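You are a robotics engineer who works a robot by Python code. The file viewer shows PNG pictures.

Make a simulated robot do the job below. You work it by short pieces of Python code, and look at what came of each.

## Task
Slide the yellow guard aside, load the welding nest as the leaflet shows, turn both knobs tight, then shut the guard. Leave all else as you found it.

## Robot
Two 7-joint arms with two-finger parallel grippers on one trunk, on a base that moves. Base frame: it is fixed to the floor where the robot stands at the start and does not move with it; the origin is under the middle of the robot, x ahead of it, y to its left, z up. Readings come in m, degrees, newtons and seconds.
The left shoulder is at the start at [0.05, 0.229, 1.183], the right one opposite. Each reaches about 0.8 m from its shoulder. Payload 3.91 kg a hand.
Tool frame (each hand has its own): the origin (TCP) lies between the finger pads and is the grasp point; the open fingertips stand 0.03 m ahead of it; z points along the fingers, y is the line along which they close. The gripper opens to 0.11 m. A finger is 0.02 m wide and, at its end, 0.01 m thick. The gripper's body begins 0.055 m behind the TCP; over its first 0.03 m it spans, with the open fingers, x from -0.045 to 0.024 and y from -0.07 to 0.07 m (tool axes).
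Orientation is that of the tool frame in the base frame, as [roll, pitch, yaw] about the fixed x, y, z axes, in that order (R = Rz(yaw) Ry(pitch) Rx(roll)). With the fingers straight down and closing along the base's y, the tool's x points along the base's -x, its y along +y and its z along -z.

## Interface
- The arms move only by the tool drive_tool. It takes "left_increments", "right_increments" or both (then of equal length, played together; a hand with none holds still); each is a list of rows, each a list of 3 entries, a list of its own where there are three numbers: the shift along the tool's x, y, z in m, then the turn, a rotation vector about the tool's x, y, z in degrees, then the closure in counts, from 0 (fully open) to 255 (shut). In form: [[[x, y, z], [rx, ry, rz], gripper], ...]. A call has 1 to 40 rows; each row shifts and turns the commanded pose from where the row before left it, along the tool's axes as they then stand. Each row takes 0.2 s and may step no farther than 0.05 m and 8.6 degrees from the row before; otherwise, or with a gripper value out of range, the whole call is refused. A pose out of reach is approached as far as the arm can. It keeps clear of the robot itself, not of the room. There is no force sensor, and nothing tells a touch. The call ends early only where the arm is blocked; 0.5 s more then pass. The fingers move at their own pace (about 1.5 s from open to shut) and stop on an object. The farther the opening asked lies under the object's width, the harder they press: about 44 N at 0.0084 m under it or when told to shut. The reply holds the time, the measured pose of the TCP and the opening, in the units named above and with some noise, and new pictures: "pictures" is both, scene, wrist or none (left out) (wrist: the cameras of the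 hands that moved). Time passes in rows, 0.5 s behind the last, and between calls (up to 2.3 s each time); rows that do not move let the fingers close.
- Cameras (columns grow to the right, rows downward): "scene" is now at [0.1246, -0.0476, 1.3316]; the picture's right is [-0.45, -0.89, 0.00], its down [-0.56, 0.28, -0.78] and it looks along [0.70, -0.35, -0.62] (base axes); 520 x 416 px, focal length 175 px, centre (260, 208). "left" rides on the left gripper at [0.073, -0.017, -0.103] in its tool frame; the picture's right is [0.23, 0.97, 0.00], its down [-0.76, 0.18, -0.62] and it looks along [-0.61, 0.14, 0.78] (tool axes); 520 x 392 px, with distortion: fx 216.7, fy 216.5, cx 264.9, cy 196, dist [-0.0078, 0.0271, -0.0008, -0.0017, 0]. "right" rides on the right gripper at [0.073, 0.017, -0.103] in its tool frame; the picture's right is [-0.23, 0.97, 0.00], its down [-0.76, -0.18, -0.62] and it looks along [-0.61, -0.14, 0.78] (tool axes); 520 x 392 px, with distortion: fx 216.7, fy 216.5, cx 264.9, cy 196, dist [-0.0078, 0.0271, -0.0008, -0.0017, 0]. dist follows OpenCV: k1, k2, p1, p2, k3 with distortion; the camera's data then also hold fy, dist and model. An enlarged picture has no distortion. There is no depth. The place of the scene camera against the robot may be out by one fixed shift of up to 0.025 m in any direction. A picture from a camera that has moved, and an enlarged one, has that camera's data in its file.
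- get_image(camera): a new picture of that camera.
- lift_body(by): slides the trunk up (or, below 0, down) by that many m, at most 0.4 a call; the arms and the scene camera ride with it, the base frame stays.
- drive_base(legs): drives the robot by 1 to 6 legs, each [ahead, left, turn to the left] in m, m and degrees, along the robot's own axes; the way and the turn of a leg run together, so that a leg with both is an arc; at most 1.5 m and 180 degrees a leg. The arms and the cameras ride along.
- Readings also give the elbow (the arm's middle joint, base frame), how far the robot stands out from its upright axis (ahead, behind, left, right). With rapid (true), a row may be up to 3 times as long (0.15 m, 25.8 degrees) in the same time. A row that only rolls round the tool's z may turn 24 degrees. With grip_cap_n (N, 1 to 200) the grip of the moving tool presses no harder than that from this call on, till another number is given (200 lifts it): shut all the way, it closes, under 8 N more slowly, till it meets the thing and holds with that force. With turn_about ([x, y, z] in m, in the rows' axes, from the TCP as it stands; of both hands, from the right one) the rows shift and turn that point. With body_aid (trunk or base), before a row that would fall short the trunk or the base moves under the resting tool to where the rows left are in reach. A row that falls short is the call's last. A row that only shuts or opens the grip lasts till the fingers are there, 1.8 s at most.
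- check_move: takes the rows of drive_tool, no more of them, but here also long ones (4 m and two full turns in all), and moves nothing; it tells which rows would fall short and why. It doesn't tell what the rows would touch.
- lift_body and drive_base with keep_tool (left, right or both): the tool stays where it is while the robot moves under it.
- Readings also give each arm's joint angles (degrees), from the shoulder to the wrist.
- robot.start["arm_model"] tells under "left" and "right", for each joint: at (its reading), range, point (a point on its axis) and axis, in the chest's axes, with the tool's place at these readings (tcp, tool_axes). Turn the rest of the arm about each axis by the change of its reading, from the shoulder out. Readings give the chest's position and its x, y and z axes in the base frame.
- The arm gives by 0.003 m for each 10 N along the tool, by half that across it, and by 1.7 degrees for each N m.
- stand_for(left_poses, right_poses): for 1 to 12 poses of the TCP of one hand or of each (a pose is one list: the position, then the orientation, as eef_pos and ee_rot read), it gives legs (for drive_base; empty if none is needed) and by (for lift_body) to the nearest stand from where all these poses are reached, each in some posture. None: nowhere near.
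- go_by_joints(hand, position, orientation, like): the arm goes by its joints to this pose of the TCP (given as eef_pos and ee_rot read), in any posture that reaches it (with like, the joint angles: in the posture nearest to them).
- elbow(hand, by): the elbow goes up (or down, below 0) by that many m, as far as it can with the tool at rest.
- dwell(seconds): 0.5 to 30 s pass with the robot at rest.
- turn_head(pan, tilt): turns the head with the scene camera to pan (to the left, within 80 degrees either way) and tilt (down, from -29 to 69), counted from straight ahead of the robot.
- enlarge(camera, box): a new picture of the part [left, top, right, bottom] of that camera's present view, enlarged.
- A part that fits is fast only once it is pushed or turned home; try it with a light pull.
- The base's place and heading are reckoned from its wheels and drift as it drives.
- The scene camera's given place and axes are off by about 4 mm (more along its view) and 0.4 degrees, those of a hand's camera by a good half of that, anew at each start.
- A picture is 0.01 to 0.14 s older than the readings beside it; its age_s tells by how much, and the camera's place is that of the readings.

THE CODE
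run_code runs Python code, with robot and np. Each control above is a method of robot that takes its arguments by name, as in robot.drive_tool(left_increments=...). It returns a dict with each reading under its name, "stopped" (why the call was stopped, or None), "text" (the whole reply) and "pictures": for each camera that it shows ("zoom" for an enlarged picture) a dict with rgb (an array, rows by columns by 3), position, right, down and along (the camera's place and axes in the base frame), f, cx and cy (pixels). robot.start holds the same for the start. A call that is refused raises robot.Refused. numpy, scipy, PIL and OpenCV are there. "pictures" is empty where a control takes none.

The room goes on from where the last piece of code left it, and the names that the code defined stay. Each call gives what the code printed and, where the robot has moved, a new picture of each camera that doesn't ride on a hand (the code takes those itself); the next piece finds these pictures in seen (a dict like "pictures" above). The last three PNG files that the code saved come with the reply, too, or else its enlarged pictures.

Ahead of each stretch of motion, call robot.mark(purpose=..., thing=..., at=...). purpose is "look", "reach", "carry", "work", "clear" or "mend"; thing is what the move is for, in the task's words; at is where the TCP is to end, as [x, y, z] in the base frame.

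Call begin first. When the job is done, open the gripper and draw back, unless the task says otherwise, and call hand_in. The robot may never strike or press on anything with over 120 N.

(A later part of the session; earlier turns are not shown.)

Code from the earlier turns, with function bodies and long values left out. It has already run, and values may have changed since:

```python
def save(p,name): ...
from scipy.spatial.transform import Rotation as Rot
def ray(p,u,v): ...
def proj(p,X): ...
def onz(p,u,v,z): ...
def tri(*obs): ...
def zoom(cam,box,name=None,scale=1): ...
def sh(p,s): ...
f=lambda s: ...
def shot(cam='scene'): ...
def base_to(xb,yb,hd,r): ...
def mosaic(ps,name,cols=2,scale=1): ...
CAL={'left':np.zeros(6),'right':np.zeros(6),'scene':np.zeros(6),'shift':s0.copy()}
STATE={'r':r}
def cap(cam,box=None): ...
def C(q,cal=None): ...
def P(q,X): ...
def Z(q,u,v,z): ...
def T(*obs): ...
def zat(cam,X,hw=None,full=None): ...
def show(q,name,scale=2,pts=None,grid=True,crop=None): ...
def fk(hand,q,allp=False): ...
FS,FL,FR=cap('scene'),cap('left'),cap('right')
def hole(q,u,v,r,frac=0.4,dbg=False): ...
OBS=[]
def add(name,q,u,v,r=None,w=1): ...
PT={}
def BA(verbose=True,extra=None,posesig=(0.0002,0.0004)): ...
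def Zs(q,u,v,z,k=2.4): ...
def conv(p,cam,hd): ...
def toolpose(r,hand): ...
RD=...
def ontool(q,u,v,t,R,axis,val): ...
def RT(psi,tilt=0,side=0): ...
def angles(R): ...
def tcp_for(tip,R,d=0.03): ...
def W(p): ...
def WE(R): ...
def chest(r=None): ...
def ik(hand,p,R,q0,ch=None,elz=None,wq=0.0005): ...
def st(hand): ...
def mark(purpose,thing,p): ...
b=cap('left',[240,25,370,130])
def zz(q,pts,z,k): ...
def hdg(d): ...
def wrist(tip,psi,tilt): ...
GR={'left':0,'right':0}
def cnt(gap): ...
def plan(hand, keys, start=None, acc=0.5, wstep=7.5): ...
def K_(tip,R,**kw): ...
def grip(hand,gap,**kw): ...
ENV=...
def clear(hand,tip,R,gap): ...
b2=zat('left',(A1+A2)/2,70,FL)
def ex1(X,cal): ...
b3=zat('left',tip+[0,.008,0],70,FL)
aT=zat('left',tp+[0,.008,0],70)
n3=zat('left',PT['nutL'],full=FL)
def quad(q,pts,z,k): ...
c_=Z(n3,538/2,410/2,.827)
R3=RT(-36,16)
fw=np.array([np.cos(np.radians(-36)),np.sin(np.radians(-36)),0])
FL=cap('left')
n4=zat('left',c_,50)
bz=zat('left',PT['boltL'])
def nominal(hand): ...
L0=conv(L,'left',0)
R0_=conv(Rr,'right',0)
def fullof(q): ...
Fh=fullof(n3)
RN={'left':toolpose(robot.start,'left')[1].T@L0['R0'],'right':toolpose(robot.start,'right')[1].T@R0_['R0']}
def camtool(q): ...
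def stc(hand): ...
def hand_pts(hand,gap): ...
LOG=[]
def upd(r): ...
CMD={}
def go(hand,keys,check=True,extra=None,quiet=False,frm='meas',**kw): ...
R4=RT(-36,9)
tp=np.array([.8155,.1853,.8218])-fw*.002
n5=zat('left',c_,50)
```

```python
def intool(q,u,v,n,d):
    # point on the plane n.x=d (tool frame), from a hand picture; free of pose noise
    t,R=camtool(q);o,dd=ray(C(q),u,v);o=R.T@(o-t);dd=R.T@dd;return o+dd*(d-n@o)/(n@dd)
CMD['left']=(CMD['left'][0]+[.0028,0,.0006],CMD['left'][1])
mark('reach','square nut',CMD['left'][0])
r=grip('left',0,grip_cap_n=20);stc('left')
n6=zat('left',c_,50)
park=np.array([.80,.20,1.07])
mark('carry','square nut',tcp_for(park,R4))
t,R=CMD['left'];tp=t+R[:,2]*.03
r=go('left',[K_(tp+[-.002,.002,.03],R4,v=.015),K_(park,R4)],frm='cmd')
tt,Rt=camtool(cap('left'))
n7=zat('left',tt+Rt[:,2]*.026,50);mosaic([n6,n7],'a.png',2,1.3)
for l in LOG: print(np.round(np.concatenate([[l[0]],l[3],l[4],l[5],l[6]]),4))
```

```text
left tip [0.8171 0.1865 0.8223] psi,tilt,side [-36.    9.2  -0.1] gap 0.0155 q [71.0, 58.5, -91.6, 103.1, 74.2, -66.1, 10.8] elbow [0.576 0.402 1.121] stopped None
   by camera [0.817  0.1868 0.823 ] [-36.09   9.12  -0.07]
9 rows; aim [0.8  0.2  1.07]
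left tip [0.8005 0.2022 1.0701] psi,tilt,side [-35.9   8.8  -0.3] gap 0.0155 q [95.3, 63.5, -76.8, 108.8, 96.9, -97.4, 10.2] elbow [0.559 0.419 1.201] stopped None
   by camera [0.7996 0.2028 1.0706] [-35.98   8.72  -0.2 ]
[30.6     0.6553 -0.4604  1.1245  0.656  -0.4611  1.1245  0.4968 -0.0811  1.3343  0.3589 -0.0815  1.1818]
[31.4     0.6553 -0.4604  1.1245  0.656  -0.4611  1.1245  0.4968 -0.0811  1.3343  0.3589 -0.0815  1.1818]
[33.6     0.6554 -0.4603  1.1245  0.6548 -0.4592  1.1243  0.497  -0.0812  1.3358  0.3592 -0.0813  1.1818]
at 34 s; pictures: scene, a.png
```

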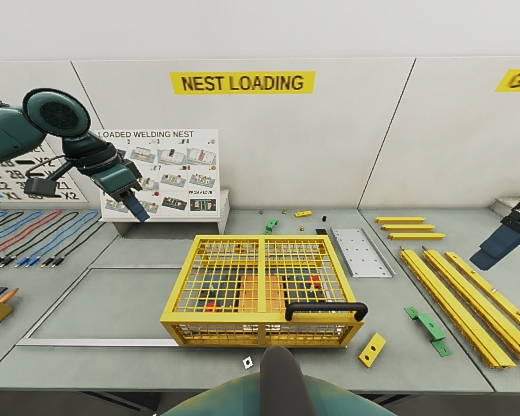

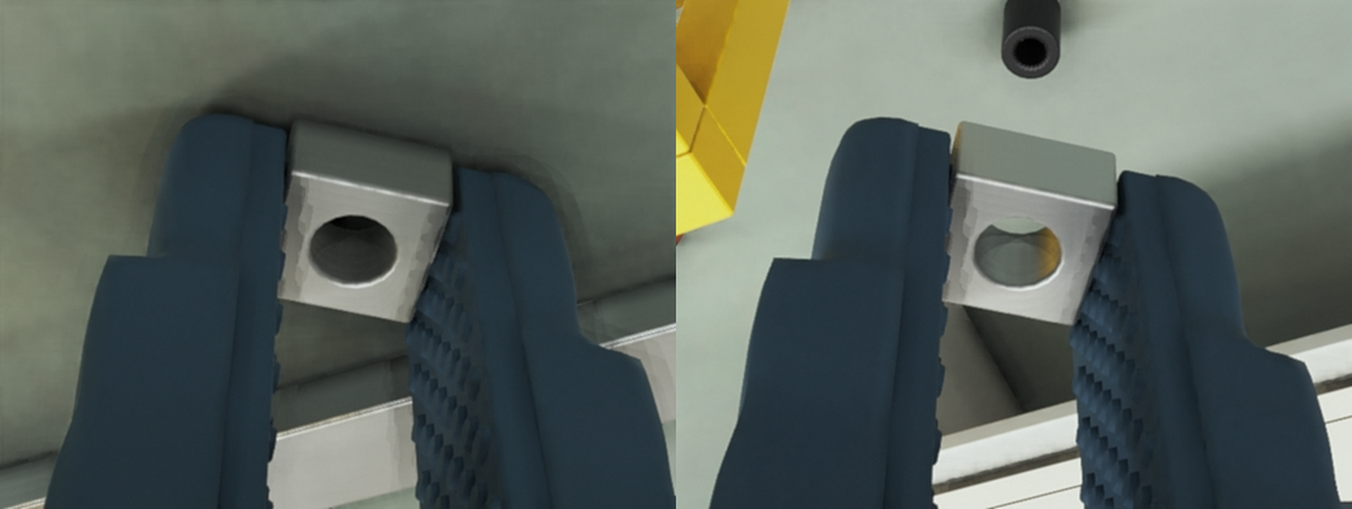

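```python
FS=cap('scene')
a=cap('scene',[5,290,95,362]);b=cap('scene',[275,290,375,370]);mosaic([a,b],'a.png',2,1.3)
R5=RT(90,0)
for y in (-.225,0,.155):
  for elz in (1.12,1.2):
    q,e,er,el=ik('right',np.array([.637,y,1.003]),R5,[80,50,70,100,-100,-95,0],elz=elz);print(y,q.round(),round(e,4),round(er,2),el)
for tip,R in (([.922,-.3595,.823],RT(0)),([.922,-.487,.823],RT(0)),([.676,-.07,.86],RT(90)),([.803,-.07,.86],RT(90)),([.803,-.07,.86],RT(-90)),([.676,-.07,.86],RT(-90))):
    q,e,er,el=ik('right',tcp_for(tip,R),R,[80,50,70,100,-100,-95,0],elz=1.13);print(tip,q.round(),round(e,4),round(er,2),el)
```

```text
-0.225 [141. -23. 147. 144. -98. -61. 172.] 0.0872 23.72 [ 0.6038 -0.1979  1.3975]
-0.225 [141. -23. 147. 144. -98. -61. 172.] 0.0872 23.72 [ 0.6038 -0.1979  1.3975]
0 [134. -23. 147. 144. -95. -85. 172.] 0.2474 46.38 [ 0.6308 -0.1977  1.3698]
0 [134. -23. 147. 144. -95. -85. 172.] 0.2474 46.38 [ 0.6308 -0.1977  1.3698]
0.155 [128. -23. 147. 144. -93. -95. 169.] 0.3821 56.3 [ 0.6479 -0.1976  1.3476]
0.155 [128. -23. 147. 144. -93. -95. 169.] 0.3821 56.29 [ 0.6479 -0.1976  1.3476]
[0.922, -0.3595, 0.823] [  91.  -23.  120.   66. -104.  -63.  -40.] 0.0 0.01 [ 0.7021 -0.2032  1.1754]
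[0.922, -0.487, 0.823] [ 81.  -8. 103.  55. -91. -73. -48.] 0.0 0.0 [ 0.7157 -0.2861  1.1292]
[0.676, -0.07, 0.86] [108. -23. 147. 122. -81. -81. 172.] 0.1909 41.56 [ 0.6911 -0.1974  1.2531]
[0.803, -0.07, 0.86] [102. -23. 147.  96. -75. -74. 172.] 0.1652 46.24 [ 0.6964 -0.1973  1.2269]
[0.803, -0.07, 0.86] [  77.  -23.  147.    2. -143.  -97.  112.] 0.0836 22.49 [ 0.6881 -0.1974  1.0999]
[0.676, -0.07, 0.86] [103. -23. 147.  97. -98. -80.  26.] 0.1844 42.61 [ 0.6959 -0.1973  1.2302]
at 34 s; pictures: a.png
```

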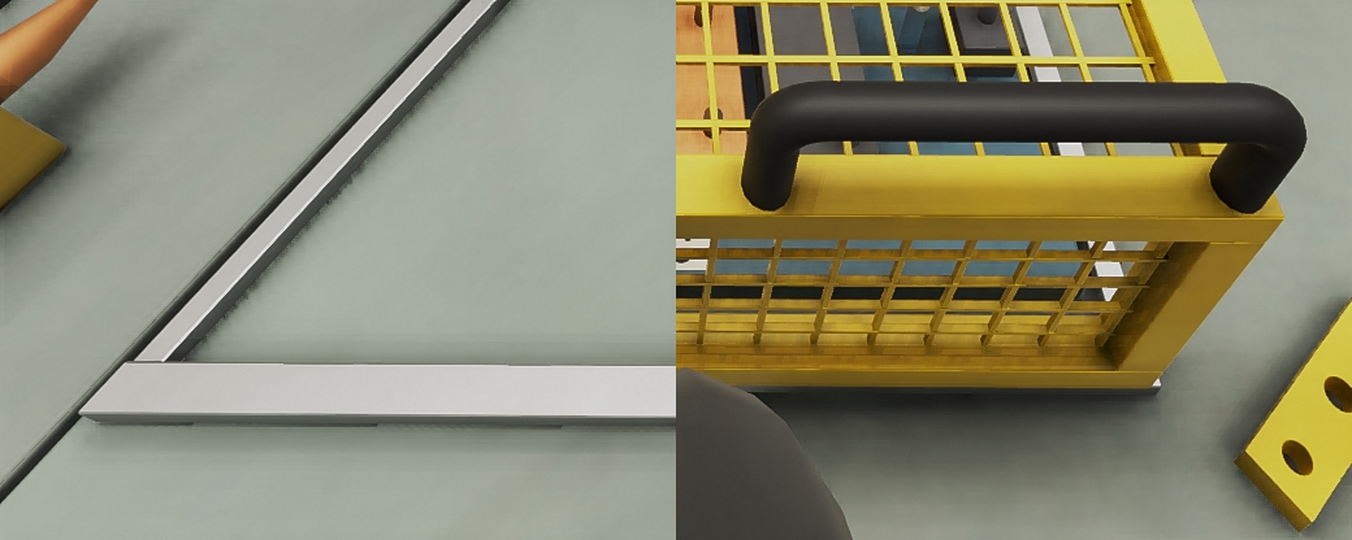

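```python
k=1.3
print('rail left end',zz(a,[(80,413),(127,363),(137,361),(164,361)],.8275,k),'right end',zz(b,[(1161-676,386)],.8275,k),'guard corner',zz(b,[(1284-676,218),(1152-676,386)],.9605,k)[0],zz(b,[(1152-676,386)],.8275,k))
print('bar',zz(b,[(1020-676,112)],1.004,k), 'feet',zz(b,[(767-676,188),(1239-676,186)],.9605,k))
seed=[80,50,-70,100,100,-95,0]
for y in (-.225,0,.155):
  for elz in (1.12,1.2):
    q,e,er,el=ik('right',np.array([.637,y,1.003]),R5,seed,elz=elz);print(y,q.round(),round(e,4),round(er,2),el)
for tip,R in (([.922,-.3595,.823],RT(0)),([.922,-.487,.823],RT(0)),([.676,-.07,.86],RT(90)),([.803,-.07,.86],RT(90)),([.803,-.07,.86],RT(-90)),([.676,-.07,.86],RT(-90))):
    q,e,er,el=ik('right',tcp_for(tip,R),R,seed,elz=1.13);print(tip,q.round(),round(e,4),round(er,2),el)
```

```text
rail left end [[0.6259 0.4971 0.8275]
 [0.6389 0.497  0.8275]
 [0.6394 0.4944 0.8275]
 [0.6395 0.4858 0.8275]] right end [[ 0.6296 -0.2701  0.8275]] guard corner [ 0.6295 -0.2656  0.9605] [[ 0.6295 -0.2671  0.8275]]
bar [[ 0.6365 -0.1863  1.004 ]] feet [[ 0.6356 -0.1251  0.9605]
 [ 0.6374 -0.2569  0.9605]]
-0.225 [  73.   46.  -70.  141.   88. -104.    3.] 0.0 0.0 [ 0.634  -0.5168  1.1203]
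-0.225 [ 95.  48. -92. 141.  93. -89.   3.] 0.0 0.0 [ 0.6334 -0.5256  1.1993]
0 [  78.   -1.  -79.  110.   82. -105.   19.] 0.0 0.0 [ 0.7136 -0.2816  1.1203]
0 [ 93.   0. -90. 110.  93. -89.  20.] 0.0 0.0 [ 0.7199 -0.289   1.1996]
0.155 [ 93. -23. -90.  79.  92. -86.  13.] 0.0142 3.87 [ 0.687  -0.1689  1.1939]
0.155 [ 93. -23. -90.  79.  92. -86.  13.] 0.0142 3.87 [ 0.6869 -0.1689  1.1947]
[0.922, -0.3595, 0.823] [ 79.  38. -97.  66.  87. -73.  30.] 0.0 0.0 [ 0.6623 -0.4842  1.1291]
[0.922, -0.487, 0.823] [ 77.  46. -95.  55.  91. -73.  10.] 0.0 0.0 [ 0.6355 -0.5175  1.129 ]
[0.676, -0.07, 0.86] [  81.   14. -101.  112.   77.  -81.   11.] 0.0 0.0 [ 0.7118 -0.3644  1.1295]
[0.803, -0.07, 0.86] [ 81.  12. -97.  87.  81. -81. -14.] 0.0 0.0 [ 0.7137 -0.3528  1.1296]
[0.803, -0.07, 0.86] [ 81.  12. -96.  87.  81. -81. 166.] 0.0 0.0 [ 0.7136 -0.3529  1.1292]
[0.676, -0.07, 0.86] [  43.   10.  -65.  112.   48. -115.  172.] 0.0019 0.77 [ 0.6267 -0.3442  0.9614]
at 34 s; pictures: none, as the robot has not moved
```

```python
R5=RT(90,15);hp=np.array([.6365,-.226,1.006])
ph=hp-R5[:,2]*.10
q,e,er,el=ik('right',ph,R5,seed,elz=1.17);print(q.round(),e,er,el)
print(ik('right',hp+[0,.375,0],R5,seed,elz=1.17))
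mark('reach','yellow guard',hp)
r=upd(robot.go_by_joints(hand='right',position=W(ph),orientation=WE(R5),like=q.tolist()));st('right');stc('right')
CMD['right']=(ph,R5)
FR=cap('right');show(FR,'a.png',2,pts=[[.6365,-.226,1.004],[.6365,-.186,1.004],[.6365,-.146,1.004]])
```

```text
[ 82.  61. -54. 139. 112. -97.  -8.] 2.9635756445796096e-07 6.288705223317091e-05 [ 0.5769 -0.572   1.1702]
(array([ 87.4144, -17.963 , -86.7453,  87.5281,  83.2874, -79.4982,  15.8898]), np.float64(3.9895251568813065e-07), np.float64(8.10908559193653e-05), array([ 0.6983, -0.1938,  1.1698]))
right tip [ 0.6363 -0.2436  1.0745] psi,tilt,side [90.1 14.8  0. ] gap 0.1101 q [79.9, 59.9, -52.3, 139.6, 111.5, -97.6, -7.4] elbow [ 0.582 -0.569  1.166] stopped None
   by camera [ 0.6352 -0.2445  1.0729] [90.08 14.63  0.14]
at 39 s; pictures: scene, a.png
```

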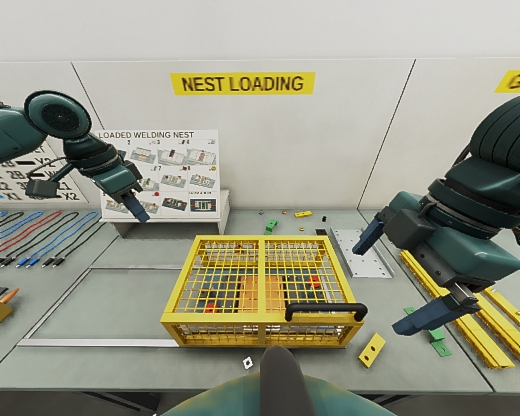

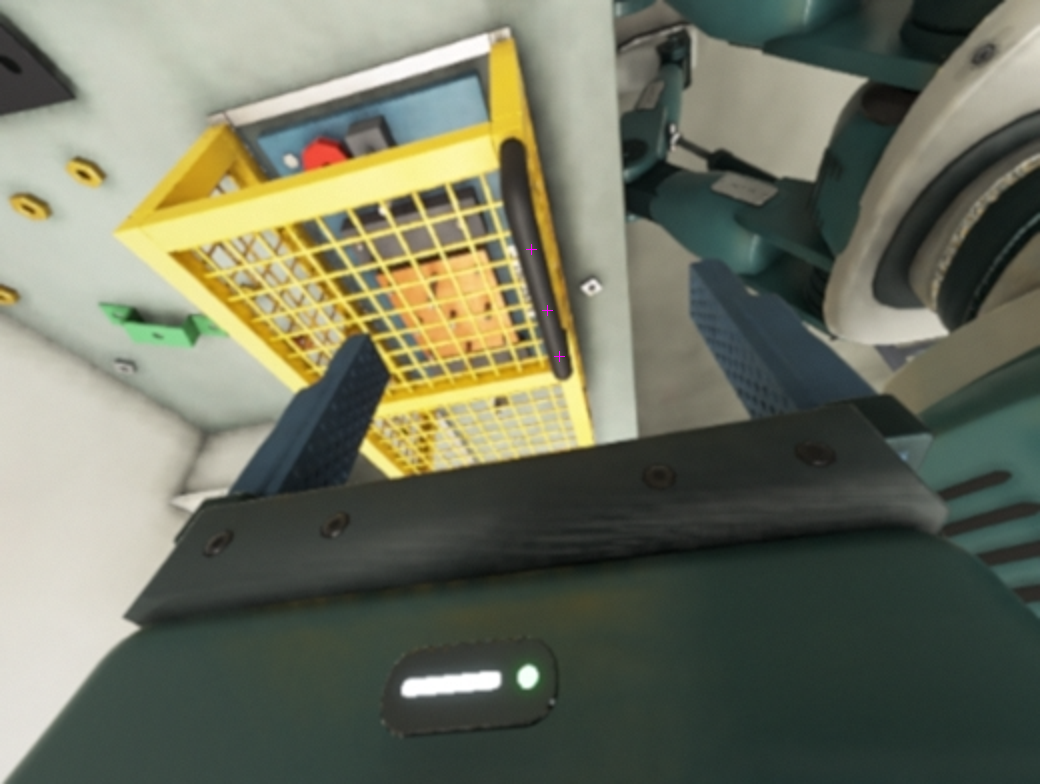

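```python
G={'nutF':PT['nutF'],'brass2':PT['brass2'],'hatB':PT['hatB'],'brass4':[.9645,-.252,.827],'strip':[.98,-.318,.8225],'boltR':[.807,-.228,.8375]}
VR1={k:zat('right',v,full=FR) for k,v in G.items()}
mosaic([show(VR1[k],None,.9,pts=[G[k]]) for k in G],'a.png',3)
hp=np.array([.6375,-.226,1.006])
r=go('right',[dict(p=hp,R=R5,gap=.035,v=.025)],frm='cmd')
r=grip('right',0,grip_cap_n=30)
FR=cap('right');show(FR,'b.png',1.5)
```

```text
5 rows; aim [ 0.6375 -0.2182  0.977 ]
right tip [ 0.6387 -0.2162  0.9771] psi,tilt,side [90.  15.1  0.1] gap 0.0353 q [65.8, 57.6, -63.2, 143.0, 89.2, -88.7, -7.4] elbow [ 0.578 -0.561  1.117] stopped None
   by camera [ 0.6367 -0.2175  0.9758] [89.95 15.15  0.37]
right tip [ 0.6348 -0.2186  0.9775] psi,tilt,side [90.2 15.2  0.2] gap 0.0138 q [65.8, 57.6, -63.2, 143.4, 89.3, -88.7, -7.2] elbow [ 0.578 -0.561  1.117] stopped None
at 42 s; pictures: scene, a.png, b.png
```

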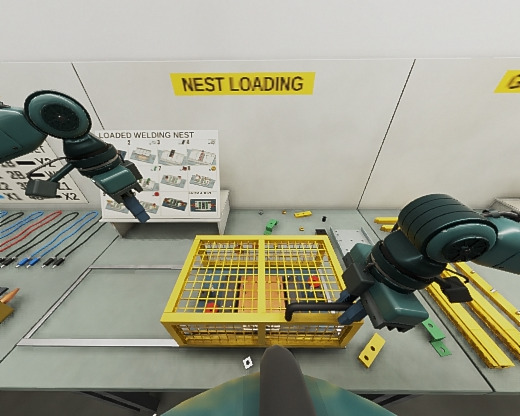

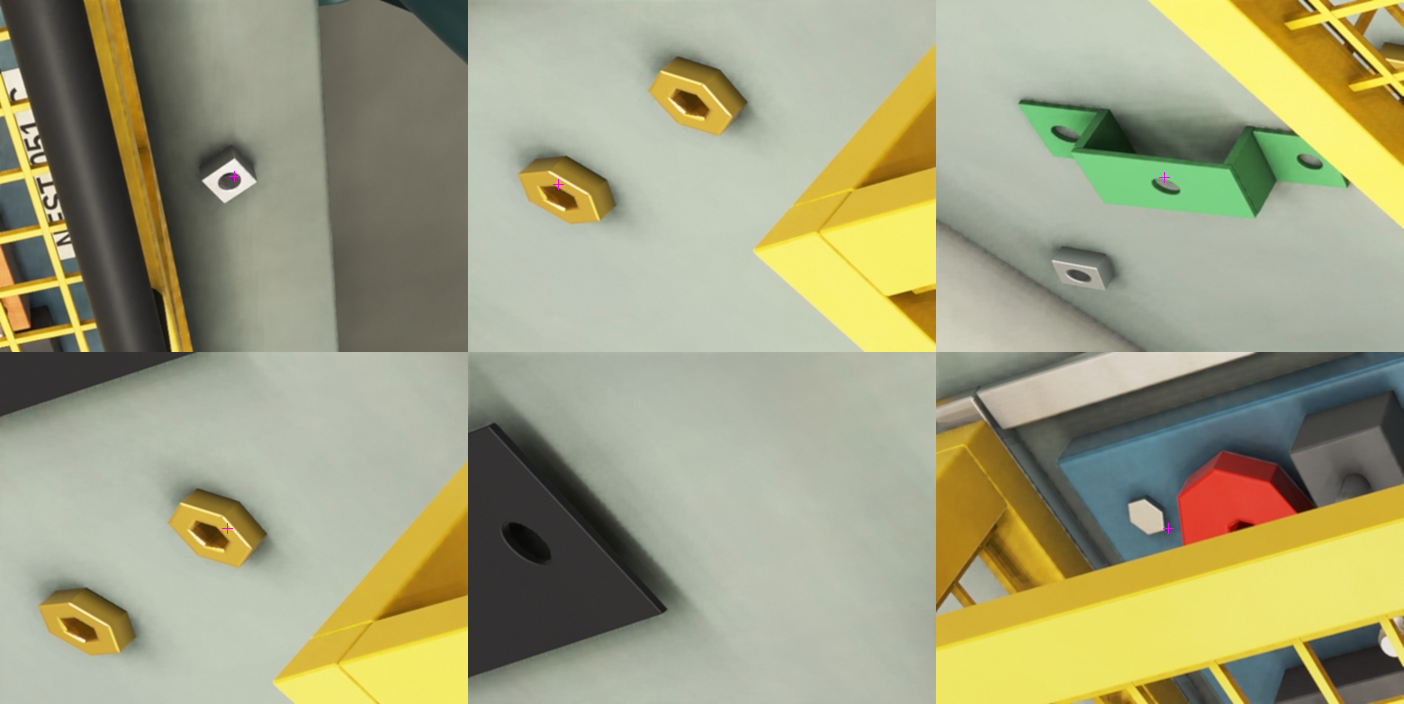

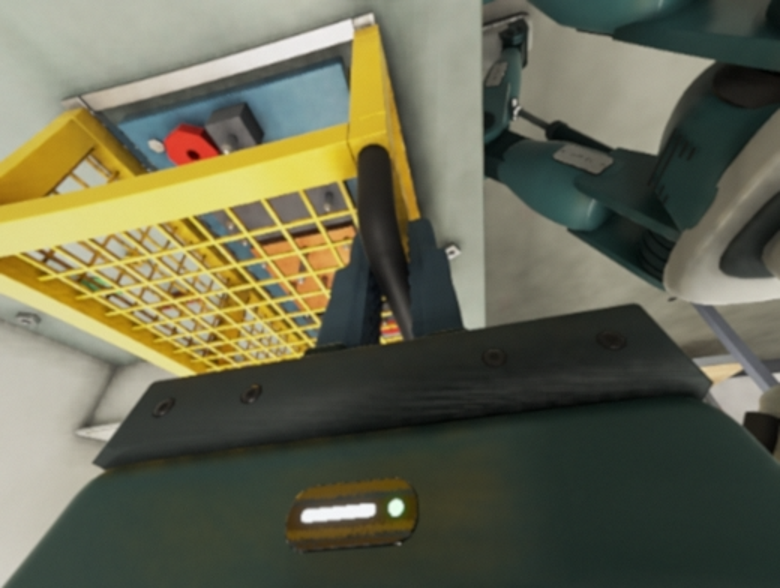

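```python
he=hp+[-.003,.365,0]
mark('work','yellow guard',he)
r=go('right',[dict(p=hp+[-.0012,.02,0],R=R5,v=.015),dict(p=he-[0,.03,0],R=R5,v=.035),dict(p=he,R=R5,v=.015)],frm='cmd')
FS=cap('scene');show(FS,'a.png',2)
FL=cap('left');show(FL,'b.png',2)
```

```text
14 rows; aim [0.6345 0.1468 0.977 ]
right tip [0.634  0.1473 0.9755] psi,tilt,side [90.1 14.6  0.1] gap 0.0138 q [76.8, -17.9, -79.6, 89.5, 73.5, -90.0, 14.3] elbow [ 0.695 -0.196  1.121] stopped None
   by camera [0.6335 0.1468 0.9759] [90.25 14.47  0.37]
at 45 s; pictures: scene, a.png, b.png
```

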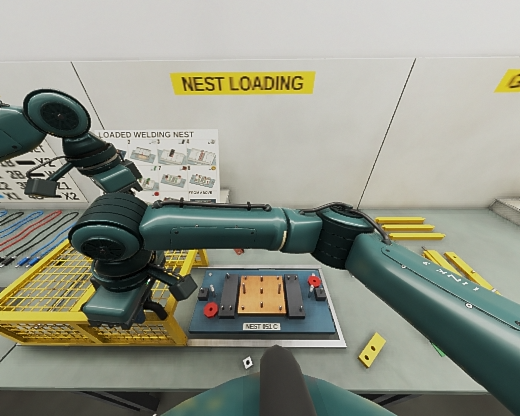

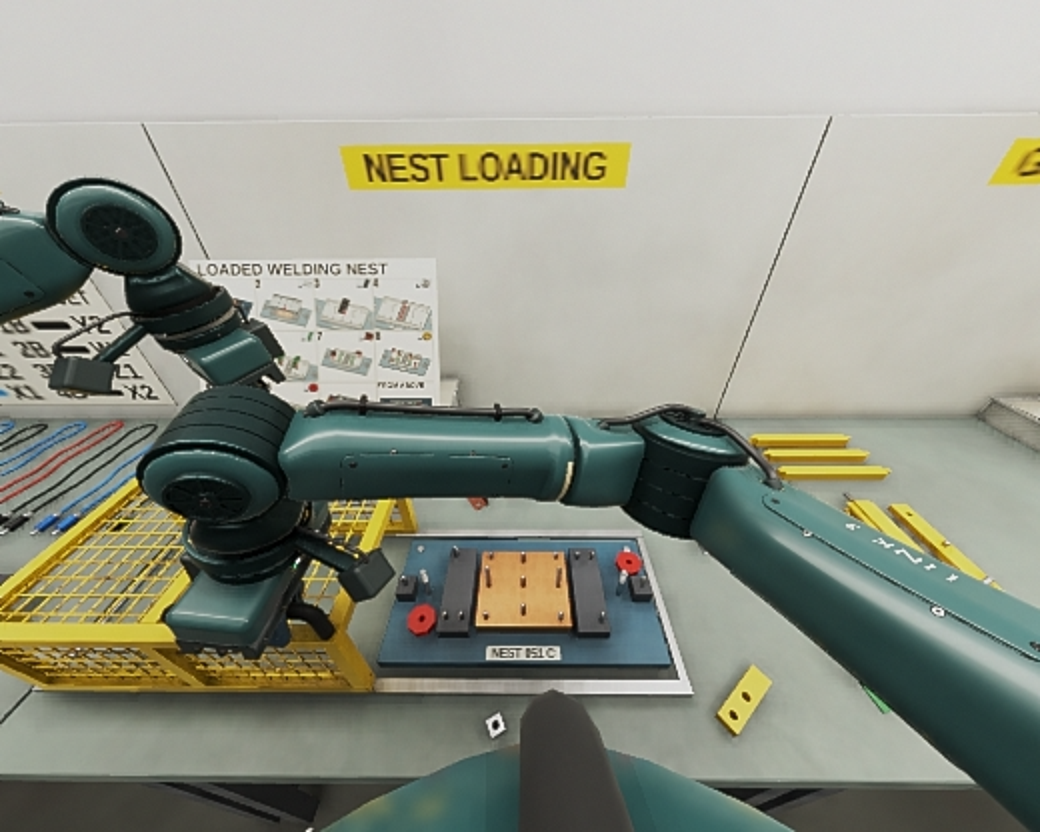

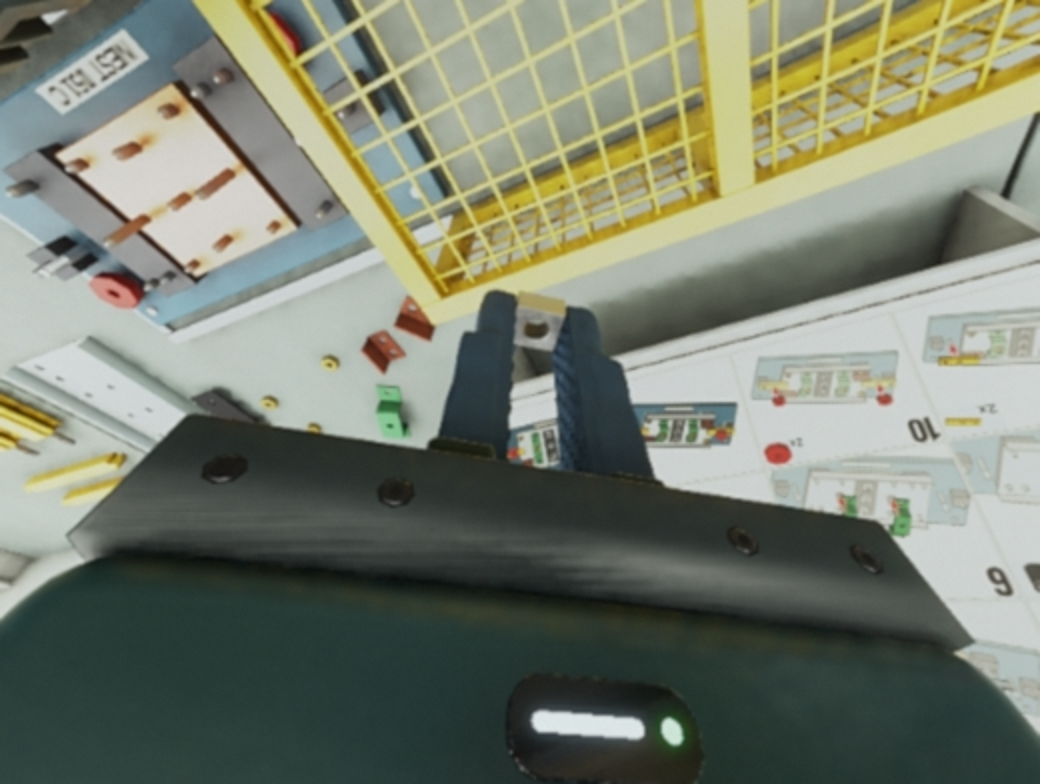

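```python
he2=he+[0,.010,0]
r=go('right',[dict(p=he2,R=R5,v=.005)],frm='cmd')
FS=cap('scene');FL=cap('left');FR=cap('right')
a=cap('scene',[0,300,200,360]);show(a,'a.png',2)
show(FR,'b.png',2)
print(Z(FS,374/2,686/2,.8275))
```

```text
3 rows; aim [0.6345 0.1568 0.977 ]
right tip [0.634  0.1564 0.9757] psi,tilt,side [90.1 14.7  0.1] gap 0.0138 q [77.0, -19.5, -79.6, 87.2, 73.3, -89.6, 13.7] elbow [ 0.689 -0.188  1.124] stopped None
   by camera [0.6333 0.1564 0.9748] [90.17 14.43  0.36]
[0.6335 0.0997 0.8275]
at 46 s; pictures: scene, a.png, b.png
```

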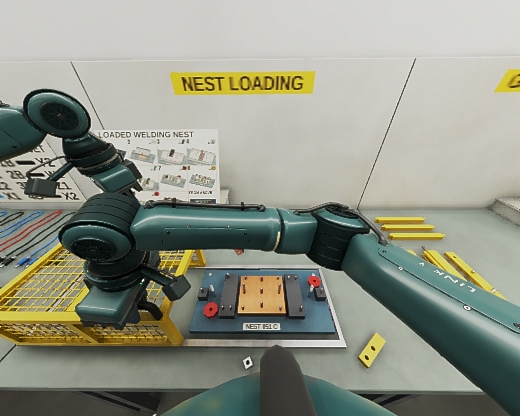

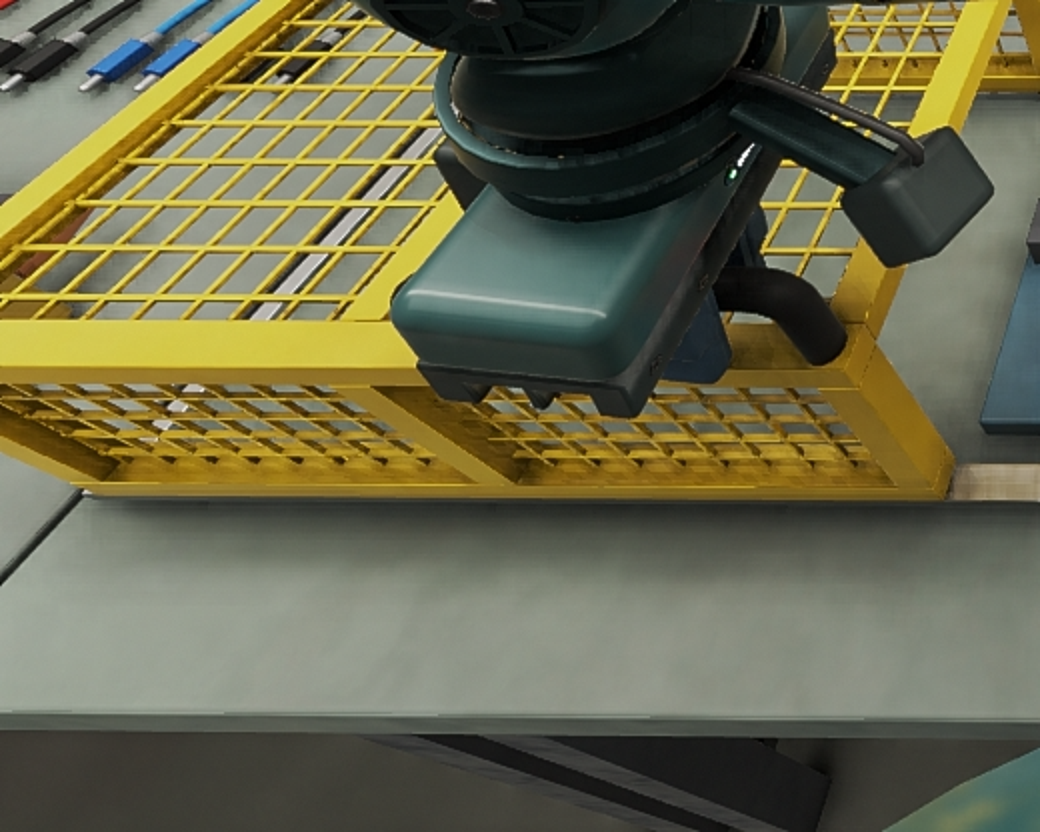

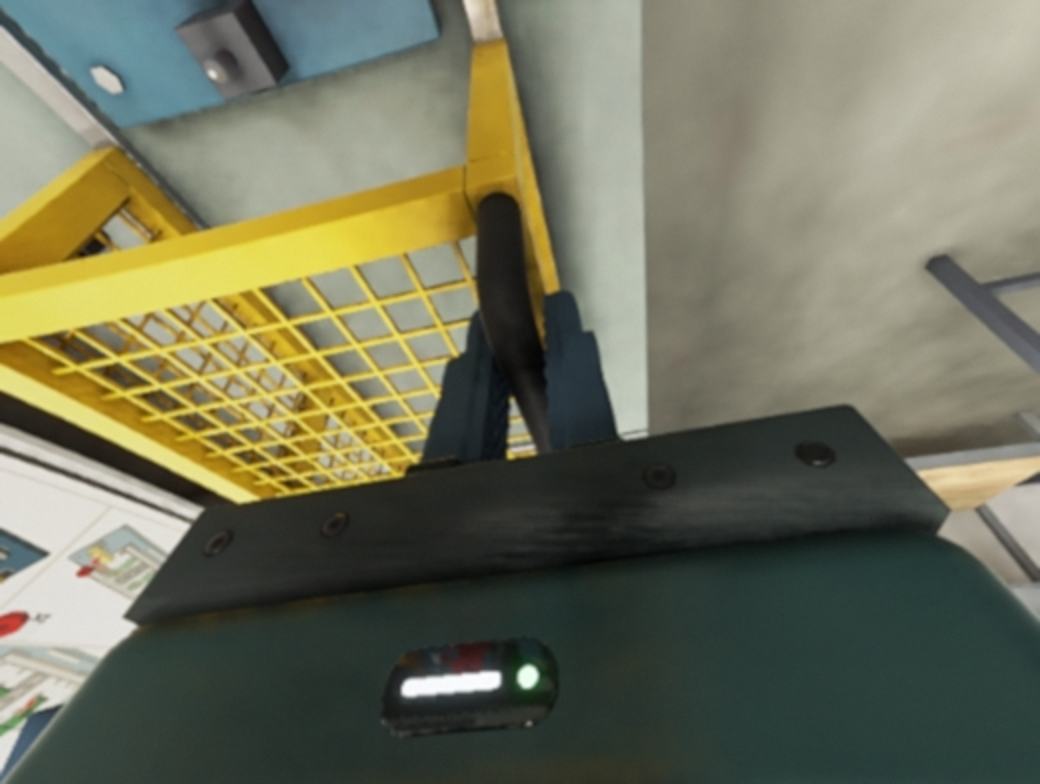

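```python
NS1=cap('scene',[190,260,277,330]);NS2=cap('scene',[250,260,337,330])
NL1=cap('left',[0,10,175,160])
show(NS1,'a.png',2.4);show(NS2,'b.png',2.4);show(NL1,'c.png',2.4)
HR1=zat('right',PT['heelL'],60,FR)
```

```text
at 46 s; pictures: a.png, b.png, c.png
```

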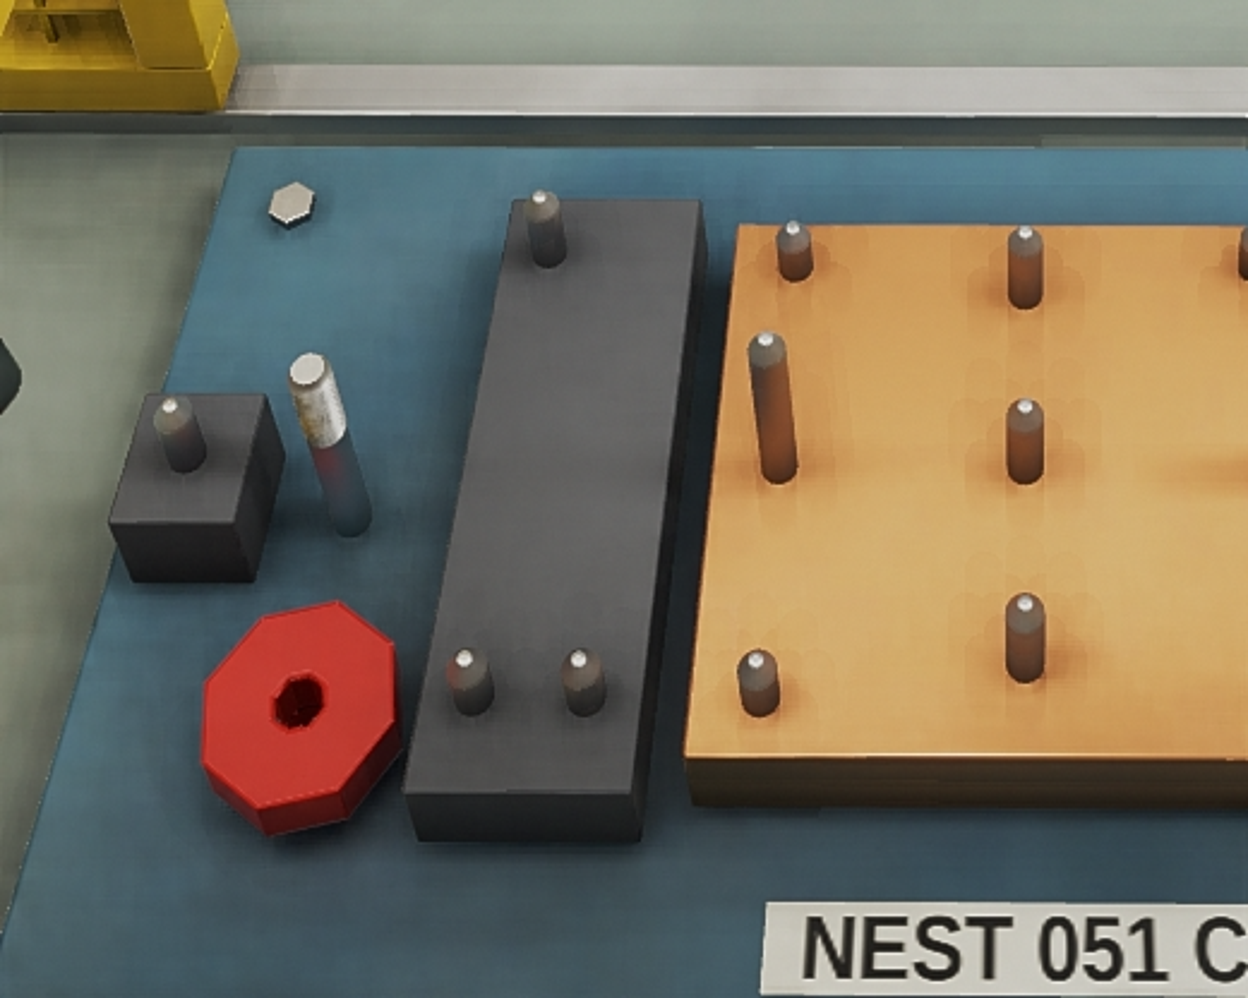

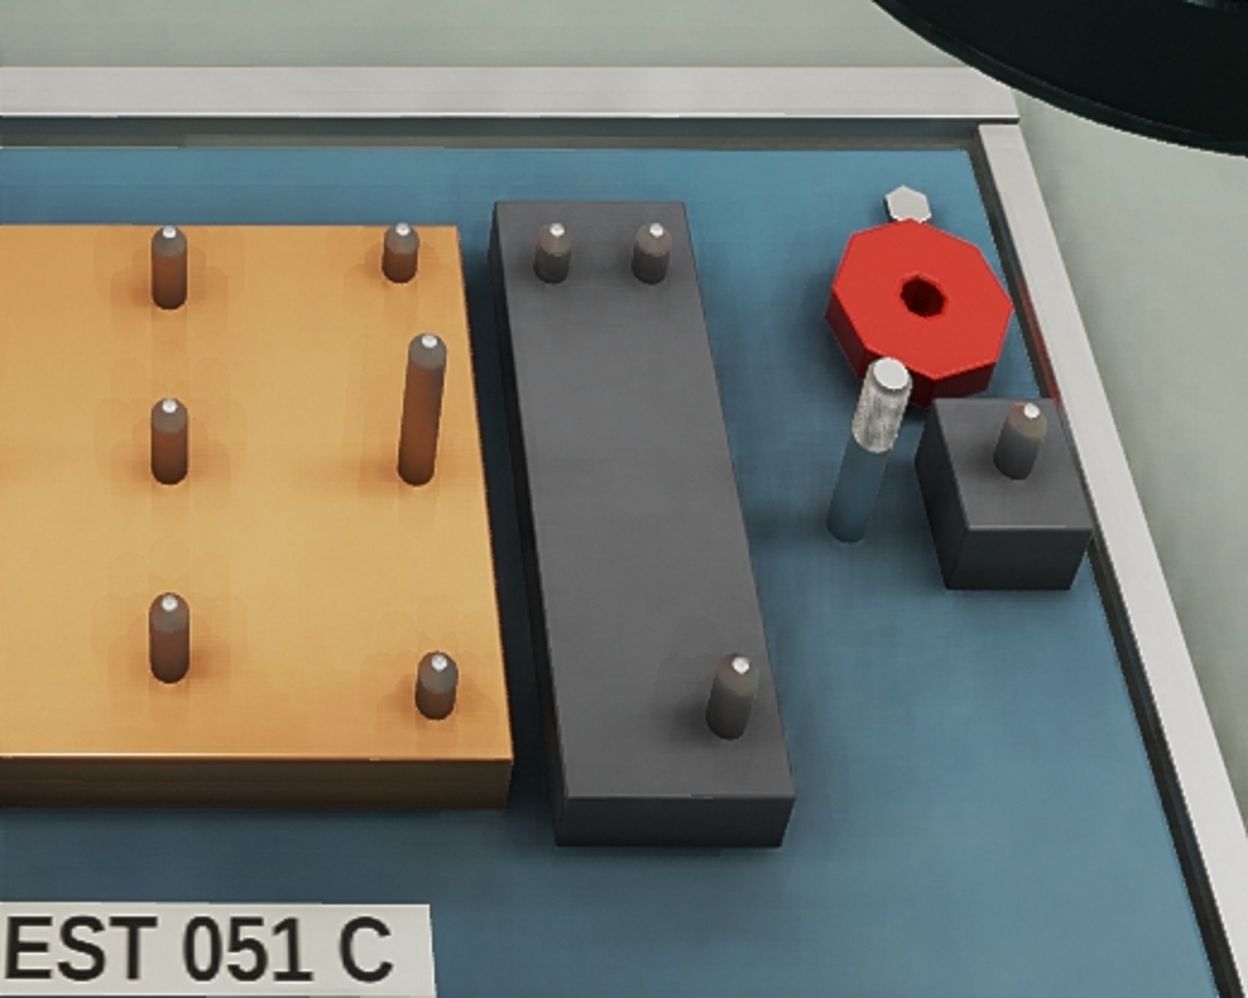

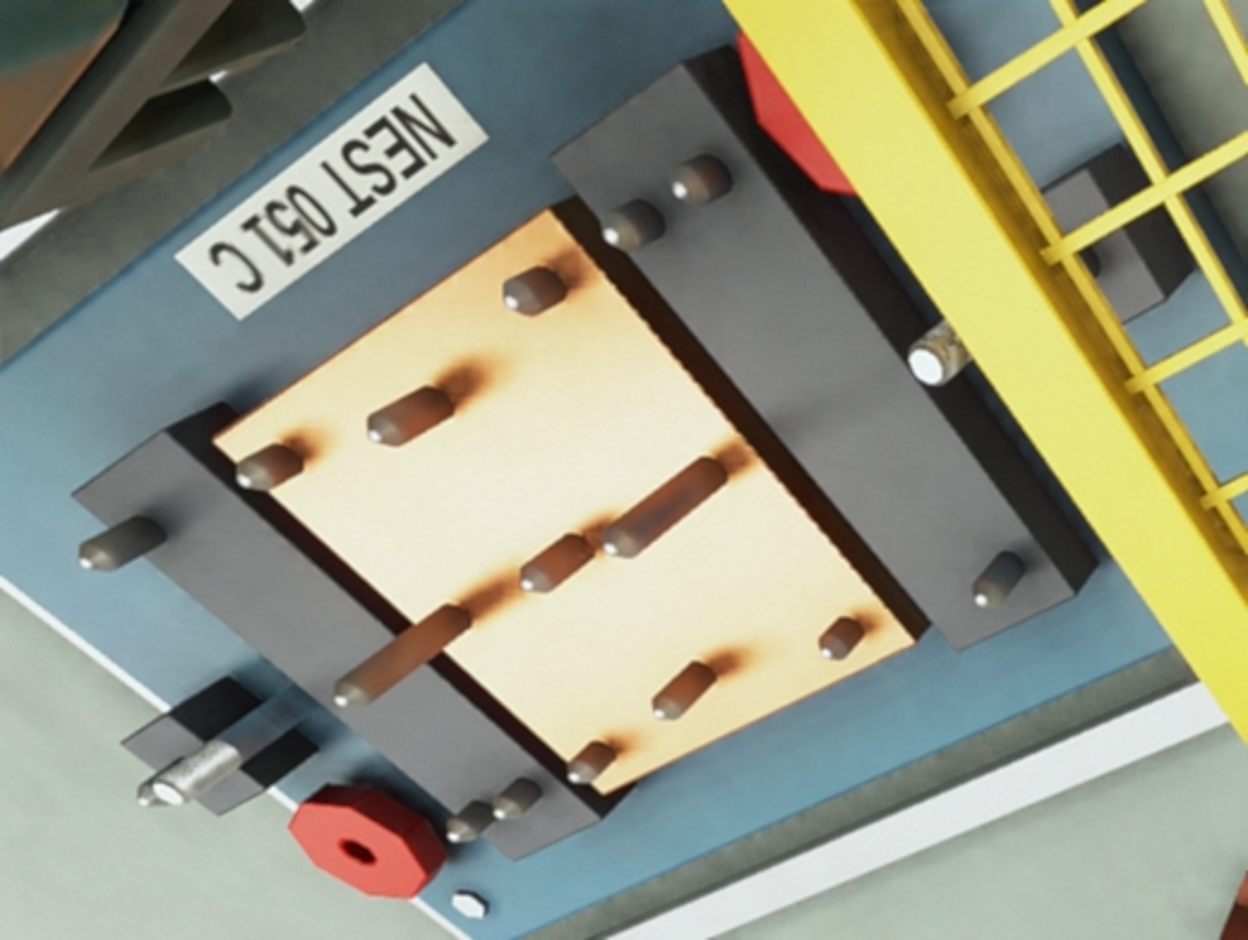

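```python
def tipc(q,u,v,r=4):
    im=q['rgb'].astype(float).min(2)
    for _ in range(2):
        u0,v0=int(u),int(v);R_=int(r*1.6)+1
        ys,xs=np.mgrid[max(0,v0-R_):min(im.shape[0],v0+R_+1),max(0,u0-R_):min(im.shape[1],u0+R_+1)];w=im[ys,xs];m=np.hypot(xs+.5-u,ys+.5-v)<=r
        hi=w[m].max();lo=np.percentile(w[m],20);w=np.clip(w-(lo+.6*(hi-lo)),0,None)*m
        u,v=((xs+.5)*w).sum()/w.sum(),((ys+.5)*w).sum()/w.sum()
    return u,v
def addtip(name,q,u,v,k,r=3.2):
    u2,v2=tipc(q,u/k,v/k,r)
    if np.hypot(u2-u/k,v2-v/k)>1.5: print('keep manual',name,q['cam'],u,v,round(u2*k),round(v2*k));u2,v2=u/k,v/k
    OBS.append((name,q,u2,v2,1))
k=2.4
for n,(u,v) in dict(heelL=(170,406),nL=(539,197),pL1=(464,658),pL2=(579,659),lF=(756,660),lM=(766,340),lB=(793,228),cF=(1025,603),cM=(1025,407),cB=(1025,233)).items(): addtip(n,NS1,u,v,k)
for n,(u,v) in dict(cF=(169,603),cM=(170,406),cB=(170,233),rF=(439,663),rM=(430,342),rB=(403,230),pR2=(557,229),pR1=(657,230),nR=(741,665),heelR=(1032,411)).items(): addtip(n,NS2,u,v,k)
for n,(u,v) in dict(pL1=(680,189),pL2=(611,235),lF=(511,301),cF=(374,434),rF=(242,477),nR=(84,562),lM=(611,548),cM=(527,582),rM=(339,699),nL=(980,599),lB=(825,652),cB=(659,713),rB=(574,777),pR2=(499,815),pR1=(452,836)).items(): addtip(n,NL1,u,v,k)
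add('studL',NS1,307.5/k,369/k);add('studL',NL1,927/k,367.5/k);add('studR',NS2,890.5/k,375/k);add('studR',NL1,167/k,792/k)
add('boltL',NS1,291.5/k,203/k);add('knobL',NS1,299/k,701/k);add('knobR',NS2,923/k,296/k);add('knobR',NL1,357/k,850/k)
add('boltR',NS2,907/k,205/k,w=.5);add('boltR',NL1,469/k,905/k);add('boltR',VR1['boltR'],(1146.5-936)/.9,(517-352)/.9)
add('blkFL',NS1,405/k,793/k);add('blkFL',NL1,682/k,62/k);add('blkFR',NS2,795/k,797/k);add('blkFR',NL1,72/k,495/k)
add('cuFL',NS1,685/k,756/k);add('cuFL',NL1,549/k,210/k);add('cuBL',NS1,739/k,225/k);add('cuBL',NL1,914/k,641/k);add('blkBL',NS1,512/k,200/k);add('blkBL',NL1,1076/k,595/k)
add('nutF',VR1['nutF'],229.5/.9,181/.9);add('brass2',VR1['brass2'],(560-468)/.9,197/.9);add('hatB',VR1['hatB'],(1166-936)/.9,186/.9)
add('nutL',n3,538/2,410/2);add('boltL',Fh,326.5/2,337/2,w=.5);add('slv2',Fh,544/2,424/2,w=.5);add('heelL',Fh,98/2,280/2,w=.5)
Fh['stand']=2
from scipy.sparse import lil_matrix
STAND={1:np.zeros(3),2:np.zeros(3)};POSE={}
def pid(q): return (q['cam'],)+tuple(np.round(q['t0'],5))
def BA(extra=None,verbose=True):
    cntn={}
    for o in OBS: cntn.setdefault(o[0],set()).add(pid(o[1]))
    names=sorted(n for n in cntn if len(cntn[n])>1);obs=[o for o in OBS if o[0] in names]
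    X0=np.array([PT[n] if n in PT else T(*[(o[1],o[2],o[3]) for o in obs if o[0]==n])[0] for n in names])
    pids=sorted({pid(o[1]) for o in obs});stands=sorted({o[1].get('stand',1) for o in obs}|{STATE['stand']})
    idx=np.array([names.index(o[0]) for o in obs]);pi=np.array([pids.index(pid(o[1])) for o in obs]);si=np.array([stands.index(o[1].get('stand',1)) for o in obs])
    nr=[]
    for o in obs:
        q=dict(o[1]);q.update(position=np.zeros(3),right=np.eye(3)[0],down=np.eye(3)[1],along=np.eye(3)[2]); nr.append(ray(q,o[2],o[3])[1])
    nr=np.array(nr);R0=np.array([o[1]['R0'] for o in obs]);t0=np.array([o[1]['t0'] for o in obs])
    ci=np.array([['left','right','scene'].index(o[1]['cam']) for o in obs]);Wt=np.array([o[4] for o in obs],float)
    Rh=Rot.from_euler('z',[[o[1]['hd']] for o in obs],degrees=True).as_matrix()
    nS,nP=len(stands),len(pids);iS=21;iP=iS+3*nS;iX=iP+6*nP;cur=stands.index(STATE['stand']);O=np.array([.74,-.07,0])
    def f(x,raw=False):
        c=x[:18].reshape(3,6);S_=x[iS:iP].reshape(-1,3);Pz=x[iP:iX].reshape(-1,6);X=x[iX:].reshape(-1,3)
        R=R0@Rot.from_rotvec(c[:,3:]).as_matrix()[ci];t=t0+np.einsum('nij,nj->ni',R0,c[ci,:3])+(ci==2)[:,None]*(Rh@x[18:21])+Pz[pi,:3]
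        R=Rot.from_rotvec(Pz[:,3:]).as_matrix()[pi]@R
        Rs=Rot.from_rotvec(S_[:,2:3]*[0,0,1]).as_matrix()[si];R=Rs@R;t=np.einsum('nij,nj->ni',Rs,t-O)+O+S_[si]*[1,1,0]
        d=np.einsum('nij,nj->ni',R,nr);e=X[idx]-t;dist=(e*d).sum(1);e=e-d*dist[:,None]
        if raw: return e
        ss=np.tile([.02,.02,.03],(nS,1));ss[cur]=1e-6
        res=[(e*(Wt/(0.00005+0.0004*dist))[:,None]).ravel(),x[0:3]/.0018,x[3:6]/.003,x[6:9]/.0018,x[9:12]/.003,x[12:15]/.004,x[15:18]/.006,x[18:21]/.02,(S_/ss).ravel(),(Pz/np.array([.0007]*3+[.0015]*3)).ravel()]
        if extra: res.append(np.array(extra(dict(zip(names,X)),None)))
        return np.concatenate(res)
    x0=np.concatenate([CAL['left'],CAL['right'],CAL['scene'],CAL['shift']]+[STAND.get(s_,np.zeros(3))*(s_!=STATE['stand']) for s_ in stands]+[POSE.get(p_,np.zeros(6)) for p_ in pids]+[X0.ravel()])
    x=x0
    for it in range(6):
        r0=f(x);J=np.stack([(f(x+np.eye(1,len(x),i)[0]*1e-6)-r0)/1e-6 for i in range(len(x))],1);w=(1+(r0/2.5)**2)**-.25
        dx=np.linalg.lstsq(J*w[:,None],-r0*w,rcond=None)[0];x=x+dx
        if np.abs(dx).max()<2e-5:break
    cov=np.linalg.inv((J*w[:,None]).T@(J*w[:,None]));sd=np.sqrt(np.diag(cov))
    CAL.update({'left':x[0:6],'right':x[6:12],'scene':x[12:18],'shift':x[18:21]});STAND.update(zip(stands,x[iS:iP].reshape(-1,3)));POSE.update(zip(pids,x[iP:iX].reshape(-1,6)));PT.update(zip(names,x[iX:].reshape(-1,3)))
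    e=np.linalg.norm(f(x,True),axis=1)
    if verbose:
        for i,k_ in enumerate(CAL): print(k_,(CAL[k_]*1000).round(2),'sd',(sd[6*i:min(6*i+6,21)]*1000).round(1))
        print('stands',{k_:(v*1000).round(1) for k_,v in STAND.items()},'pose rms',(x[iP:iX].reshape(-1,6).std(0)*1000).round(2))
        print('rms mm',np.sqrt((e**2).mean())*1000,'worst',[(obs[i][0],obs[i][1]['cam'],round(float(e[i])*1000,2)) for i in np.argsort(-e)[:5]])
def same(X,names,s=.0002,ax=2):
    z=np.array([X[n][ax] for n in names if n in X]);return list((z-z.mean())/s) if len(z) else []
def ex2(X,cal):
    o=list(ex1(X,cal))
    for g in (['cF','cM','cB'],['lF','lB','rF','rB'],['lM','rM'],['pL1','pL2','pR1','pR2'],['nL','nR'],['studL','studR'],['heelL','heelR'],['boltL','boltR'],['knobL','knobR'],['blkFL','blkFR','blkBL','cuFL','cuBL']): o+=same(X,g)
    return o
BA(extra=ex2)
cM=PT['cM']
for k_,v in PT.items(): print(k_,v,((v-cM)[:2]*1000).round(1))
```

```text
keep manual pL1 scene 464 658 465 662
keep manual rF left 242 477 245 481
keep manual cM left 527 582 527 586
left [-1.13 -1.29  1.47  1.47 -0.84  1.1 ] sd [0.8 1.2 1.1 1.4 1.5 1.4]
right [ 0.22  0.87 -2.36  2.   -0.84 -0.18] sd [1.  1.3 1.2 2.  2.  1.8]
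scene [-0.27  0.61 -0.    3.37 -8.61  1.57] sd [3.9 3.9 3.9 1.7 2.1 1.6]
shift [ -9.25   6.86 -12.64] sd [4.1 4.2 4.2]
stands {1: array([0.7, 0.7, 0. ]), 2: array([-0., -0., -0.])} pose rms [0.16 0.11 0.34 0.4  0.49 0.67]
rms mm 0.20385562575480112 worst [('slv2', 'left', 0.79), ('h1', 'right', 0.76), ('h1', 'left', 0.58), ('cuBL', 'scene', 0.5), ('angC', 'left', 0.46)]
h1 [ 0.7112 -0.4749  0.8218] [ -29.  -402.3]
h2 [ 0.6702 -0.4818  0.8432] [ -69.9 -409.2]
h3 [ 0.6285 -0.4888  0.8221] [-111.6 -416.2]
nutF [ 0.5999 -0.043   0.8279] [-140.2   29.6]
sF1 [ 0.627  -0.3261  0.8306] [-113.1 -253.5]
sF2 [ 0.6102 -0.3037  0.8306] [-129.9 -231.1]
t1 [ 0.8244 -0.376   0.822 ] [  84.2 -303.4]
t2 [ 0.8241 -0.4632  0.8221] [  84.  -390.6]
t3 [ 0.8442 -0.4633  0.8221] [ 104.1 -390.7]
t4 [ 0.8756 -0.3791  0.822 ] [ 135.4 -306.5]
t5 [ 0.8754 -0.4212  0.8221] [ 135.3 -348.6]
t6 [ 0.8753 -0.4634  0.8221] [ 135.2 -390.7]
t7 [ 0.9226 -0.3852  0.822 ] [ 182.5 -312.6]
t8 [ 0.9226 -0.4214  0.8221] [ 182.5 -348.7]
t9 [ 0.9225 -0.4575  0.8221] [ 182.4 -384.9]
angC [0.7218 0.1633 0.8444] [-18.3 235.9]
boltL [0.8079 0.0882 0.8382] [ 67.8 160.8]
brass1 [ 1.1486 -0.1767  0.8275] [ 408.5 -104.1]
brass2 [ 1.0338 -0.2385  0.8275] [ 293.7 -165.8]
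hatB [ 1.0466 -0.1122  0.8432] [306.5 -39.5]
heelL [0.7398 0.0878 0.8761] [ -0.3 160.4]
knobL [0.6982 0.0577 0.8521] [-41.9 130.3]
sB2 [ 1.1227 -0.2368  0.8307] [ 382.6 -164.2]
aL1 [0.7287 0.1788 0.8221] [-11.5 251.5]
aL2 [0.7482 0.1827 0.8221] [  8.1 255.3]
nutL [0.8151 0.1875 0.8279] [ 75.  260.1]
slv2 [0.9083 0.1547 0.8398] [168.2 227.3]
blkBL [0.7977 0.0358 0.855 ] [ 57.6 108.5]
blkFL [0.6821 0.035  0.8549] [-58.  107.6]
blkFR [ 0.6831 -0.1809  0.8549] [ -57.  -108.3]
boltR [ 0.8091 -0.2325  0.8382] [  69.  -159.9]
cB [ 0.7765 -0.0727  0.8769] [36.4 -0.1]
cF [ 0.7042 -0.0729  0.8768] [-35.9  -0.3]
cM [ 0.7401 -0.0726  0.8768] [0. 0.]
cuBL [ 0.7916 -0.0125  0.855 ] [51.5 60.1]
cuFL [ 0.6886 -0.0131  0.8549] [-51.5  59.5]
knobR [ 0.7788 -0.2265  0.8522] [  38.7 -153.8]
lB [ 0.7823 -0.0254  0.8689] [42.2 47.2]
lF [ 0.6979 -0.0257  0.8689] [-42.2  47. ]
lM [ 0.7401 -0.0255  0.8991] [ 0.  47.1]
nL [0.7851 0.0256 0.8749] [45.  98.3]
nR [ 0.6956 -0.1713  0.8749] [-44.5 -98.7]
pL1 [0.698  0.0257 0.8691] [-42.2  98.3]
pL2 [0.6979 0.0054 0.869 ] [-42.2  78. ]
pR1 [ 0.7829 -0.171   0.869 ] [ 42.8 -98.4]
pR2 [ 0.7828 -0.151   0.869 ] [ 42.7 -78.3]
rB [ 0.7827 -0.1199  0.8689] [ 42.6 -47.2]
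rF [ 0.6979 -0.12    0.8689] [-42.2 -47.4]
rM [ 0.7406 -0.12    0.8991] [  0.4 -47.4]
studL [0.7401 0.0599 0.8887] [ -0.  132.5]
studR [ 0.7406 -0.205   0.8887] [   0.5 -132.4]
at 46 s; pictures: none, as the robot has not moved
```

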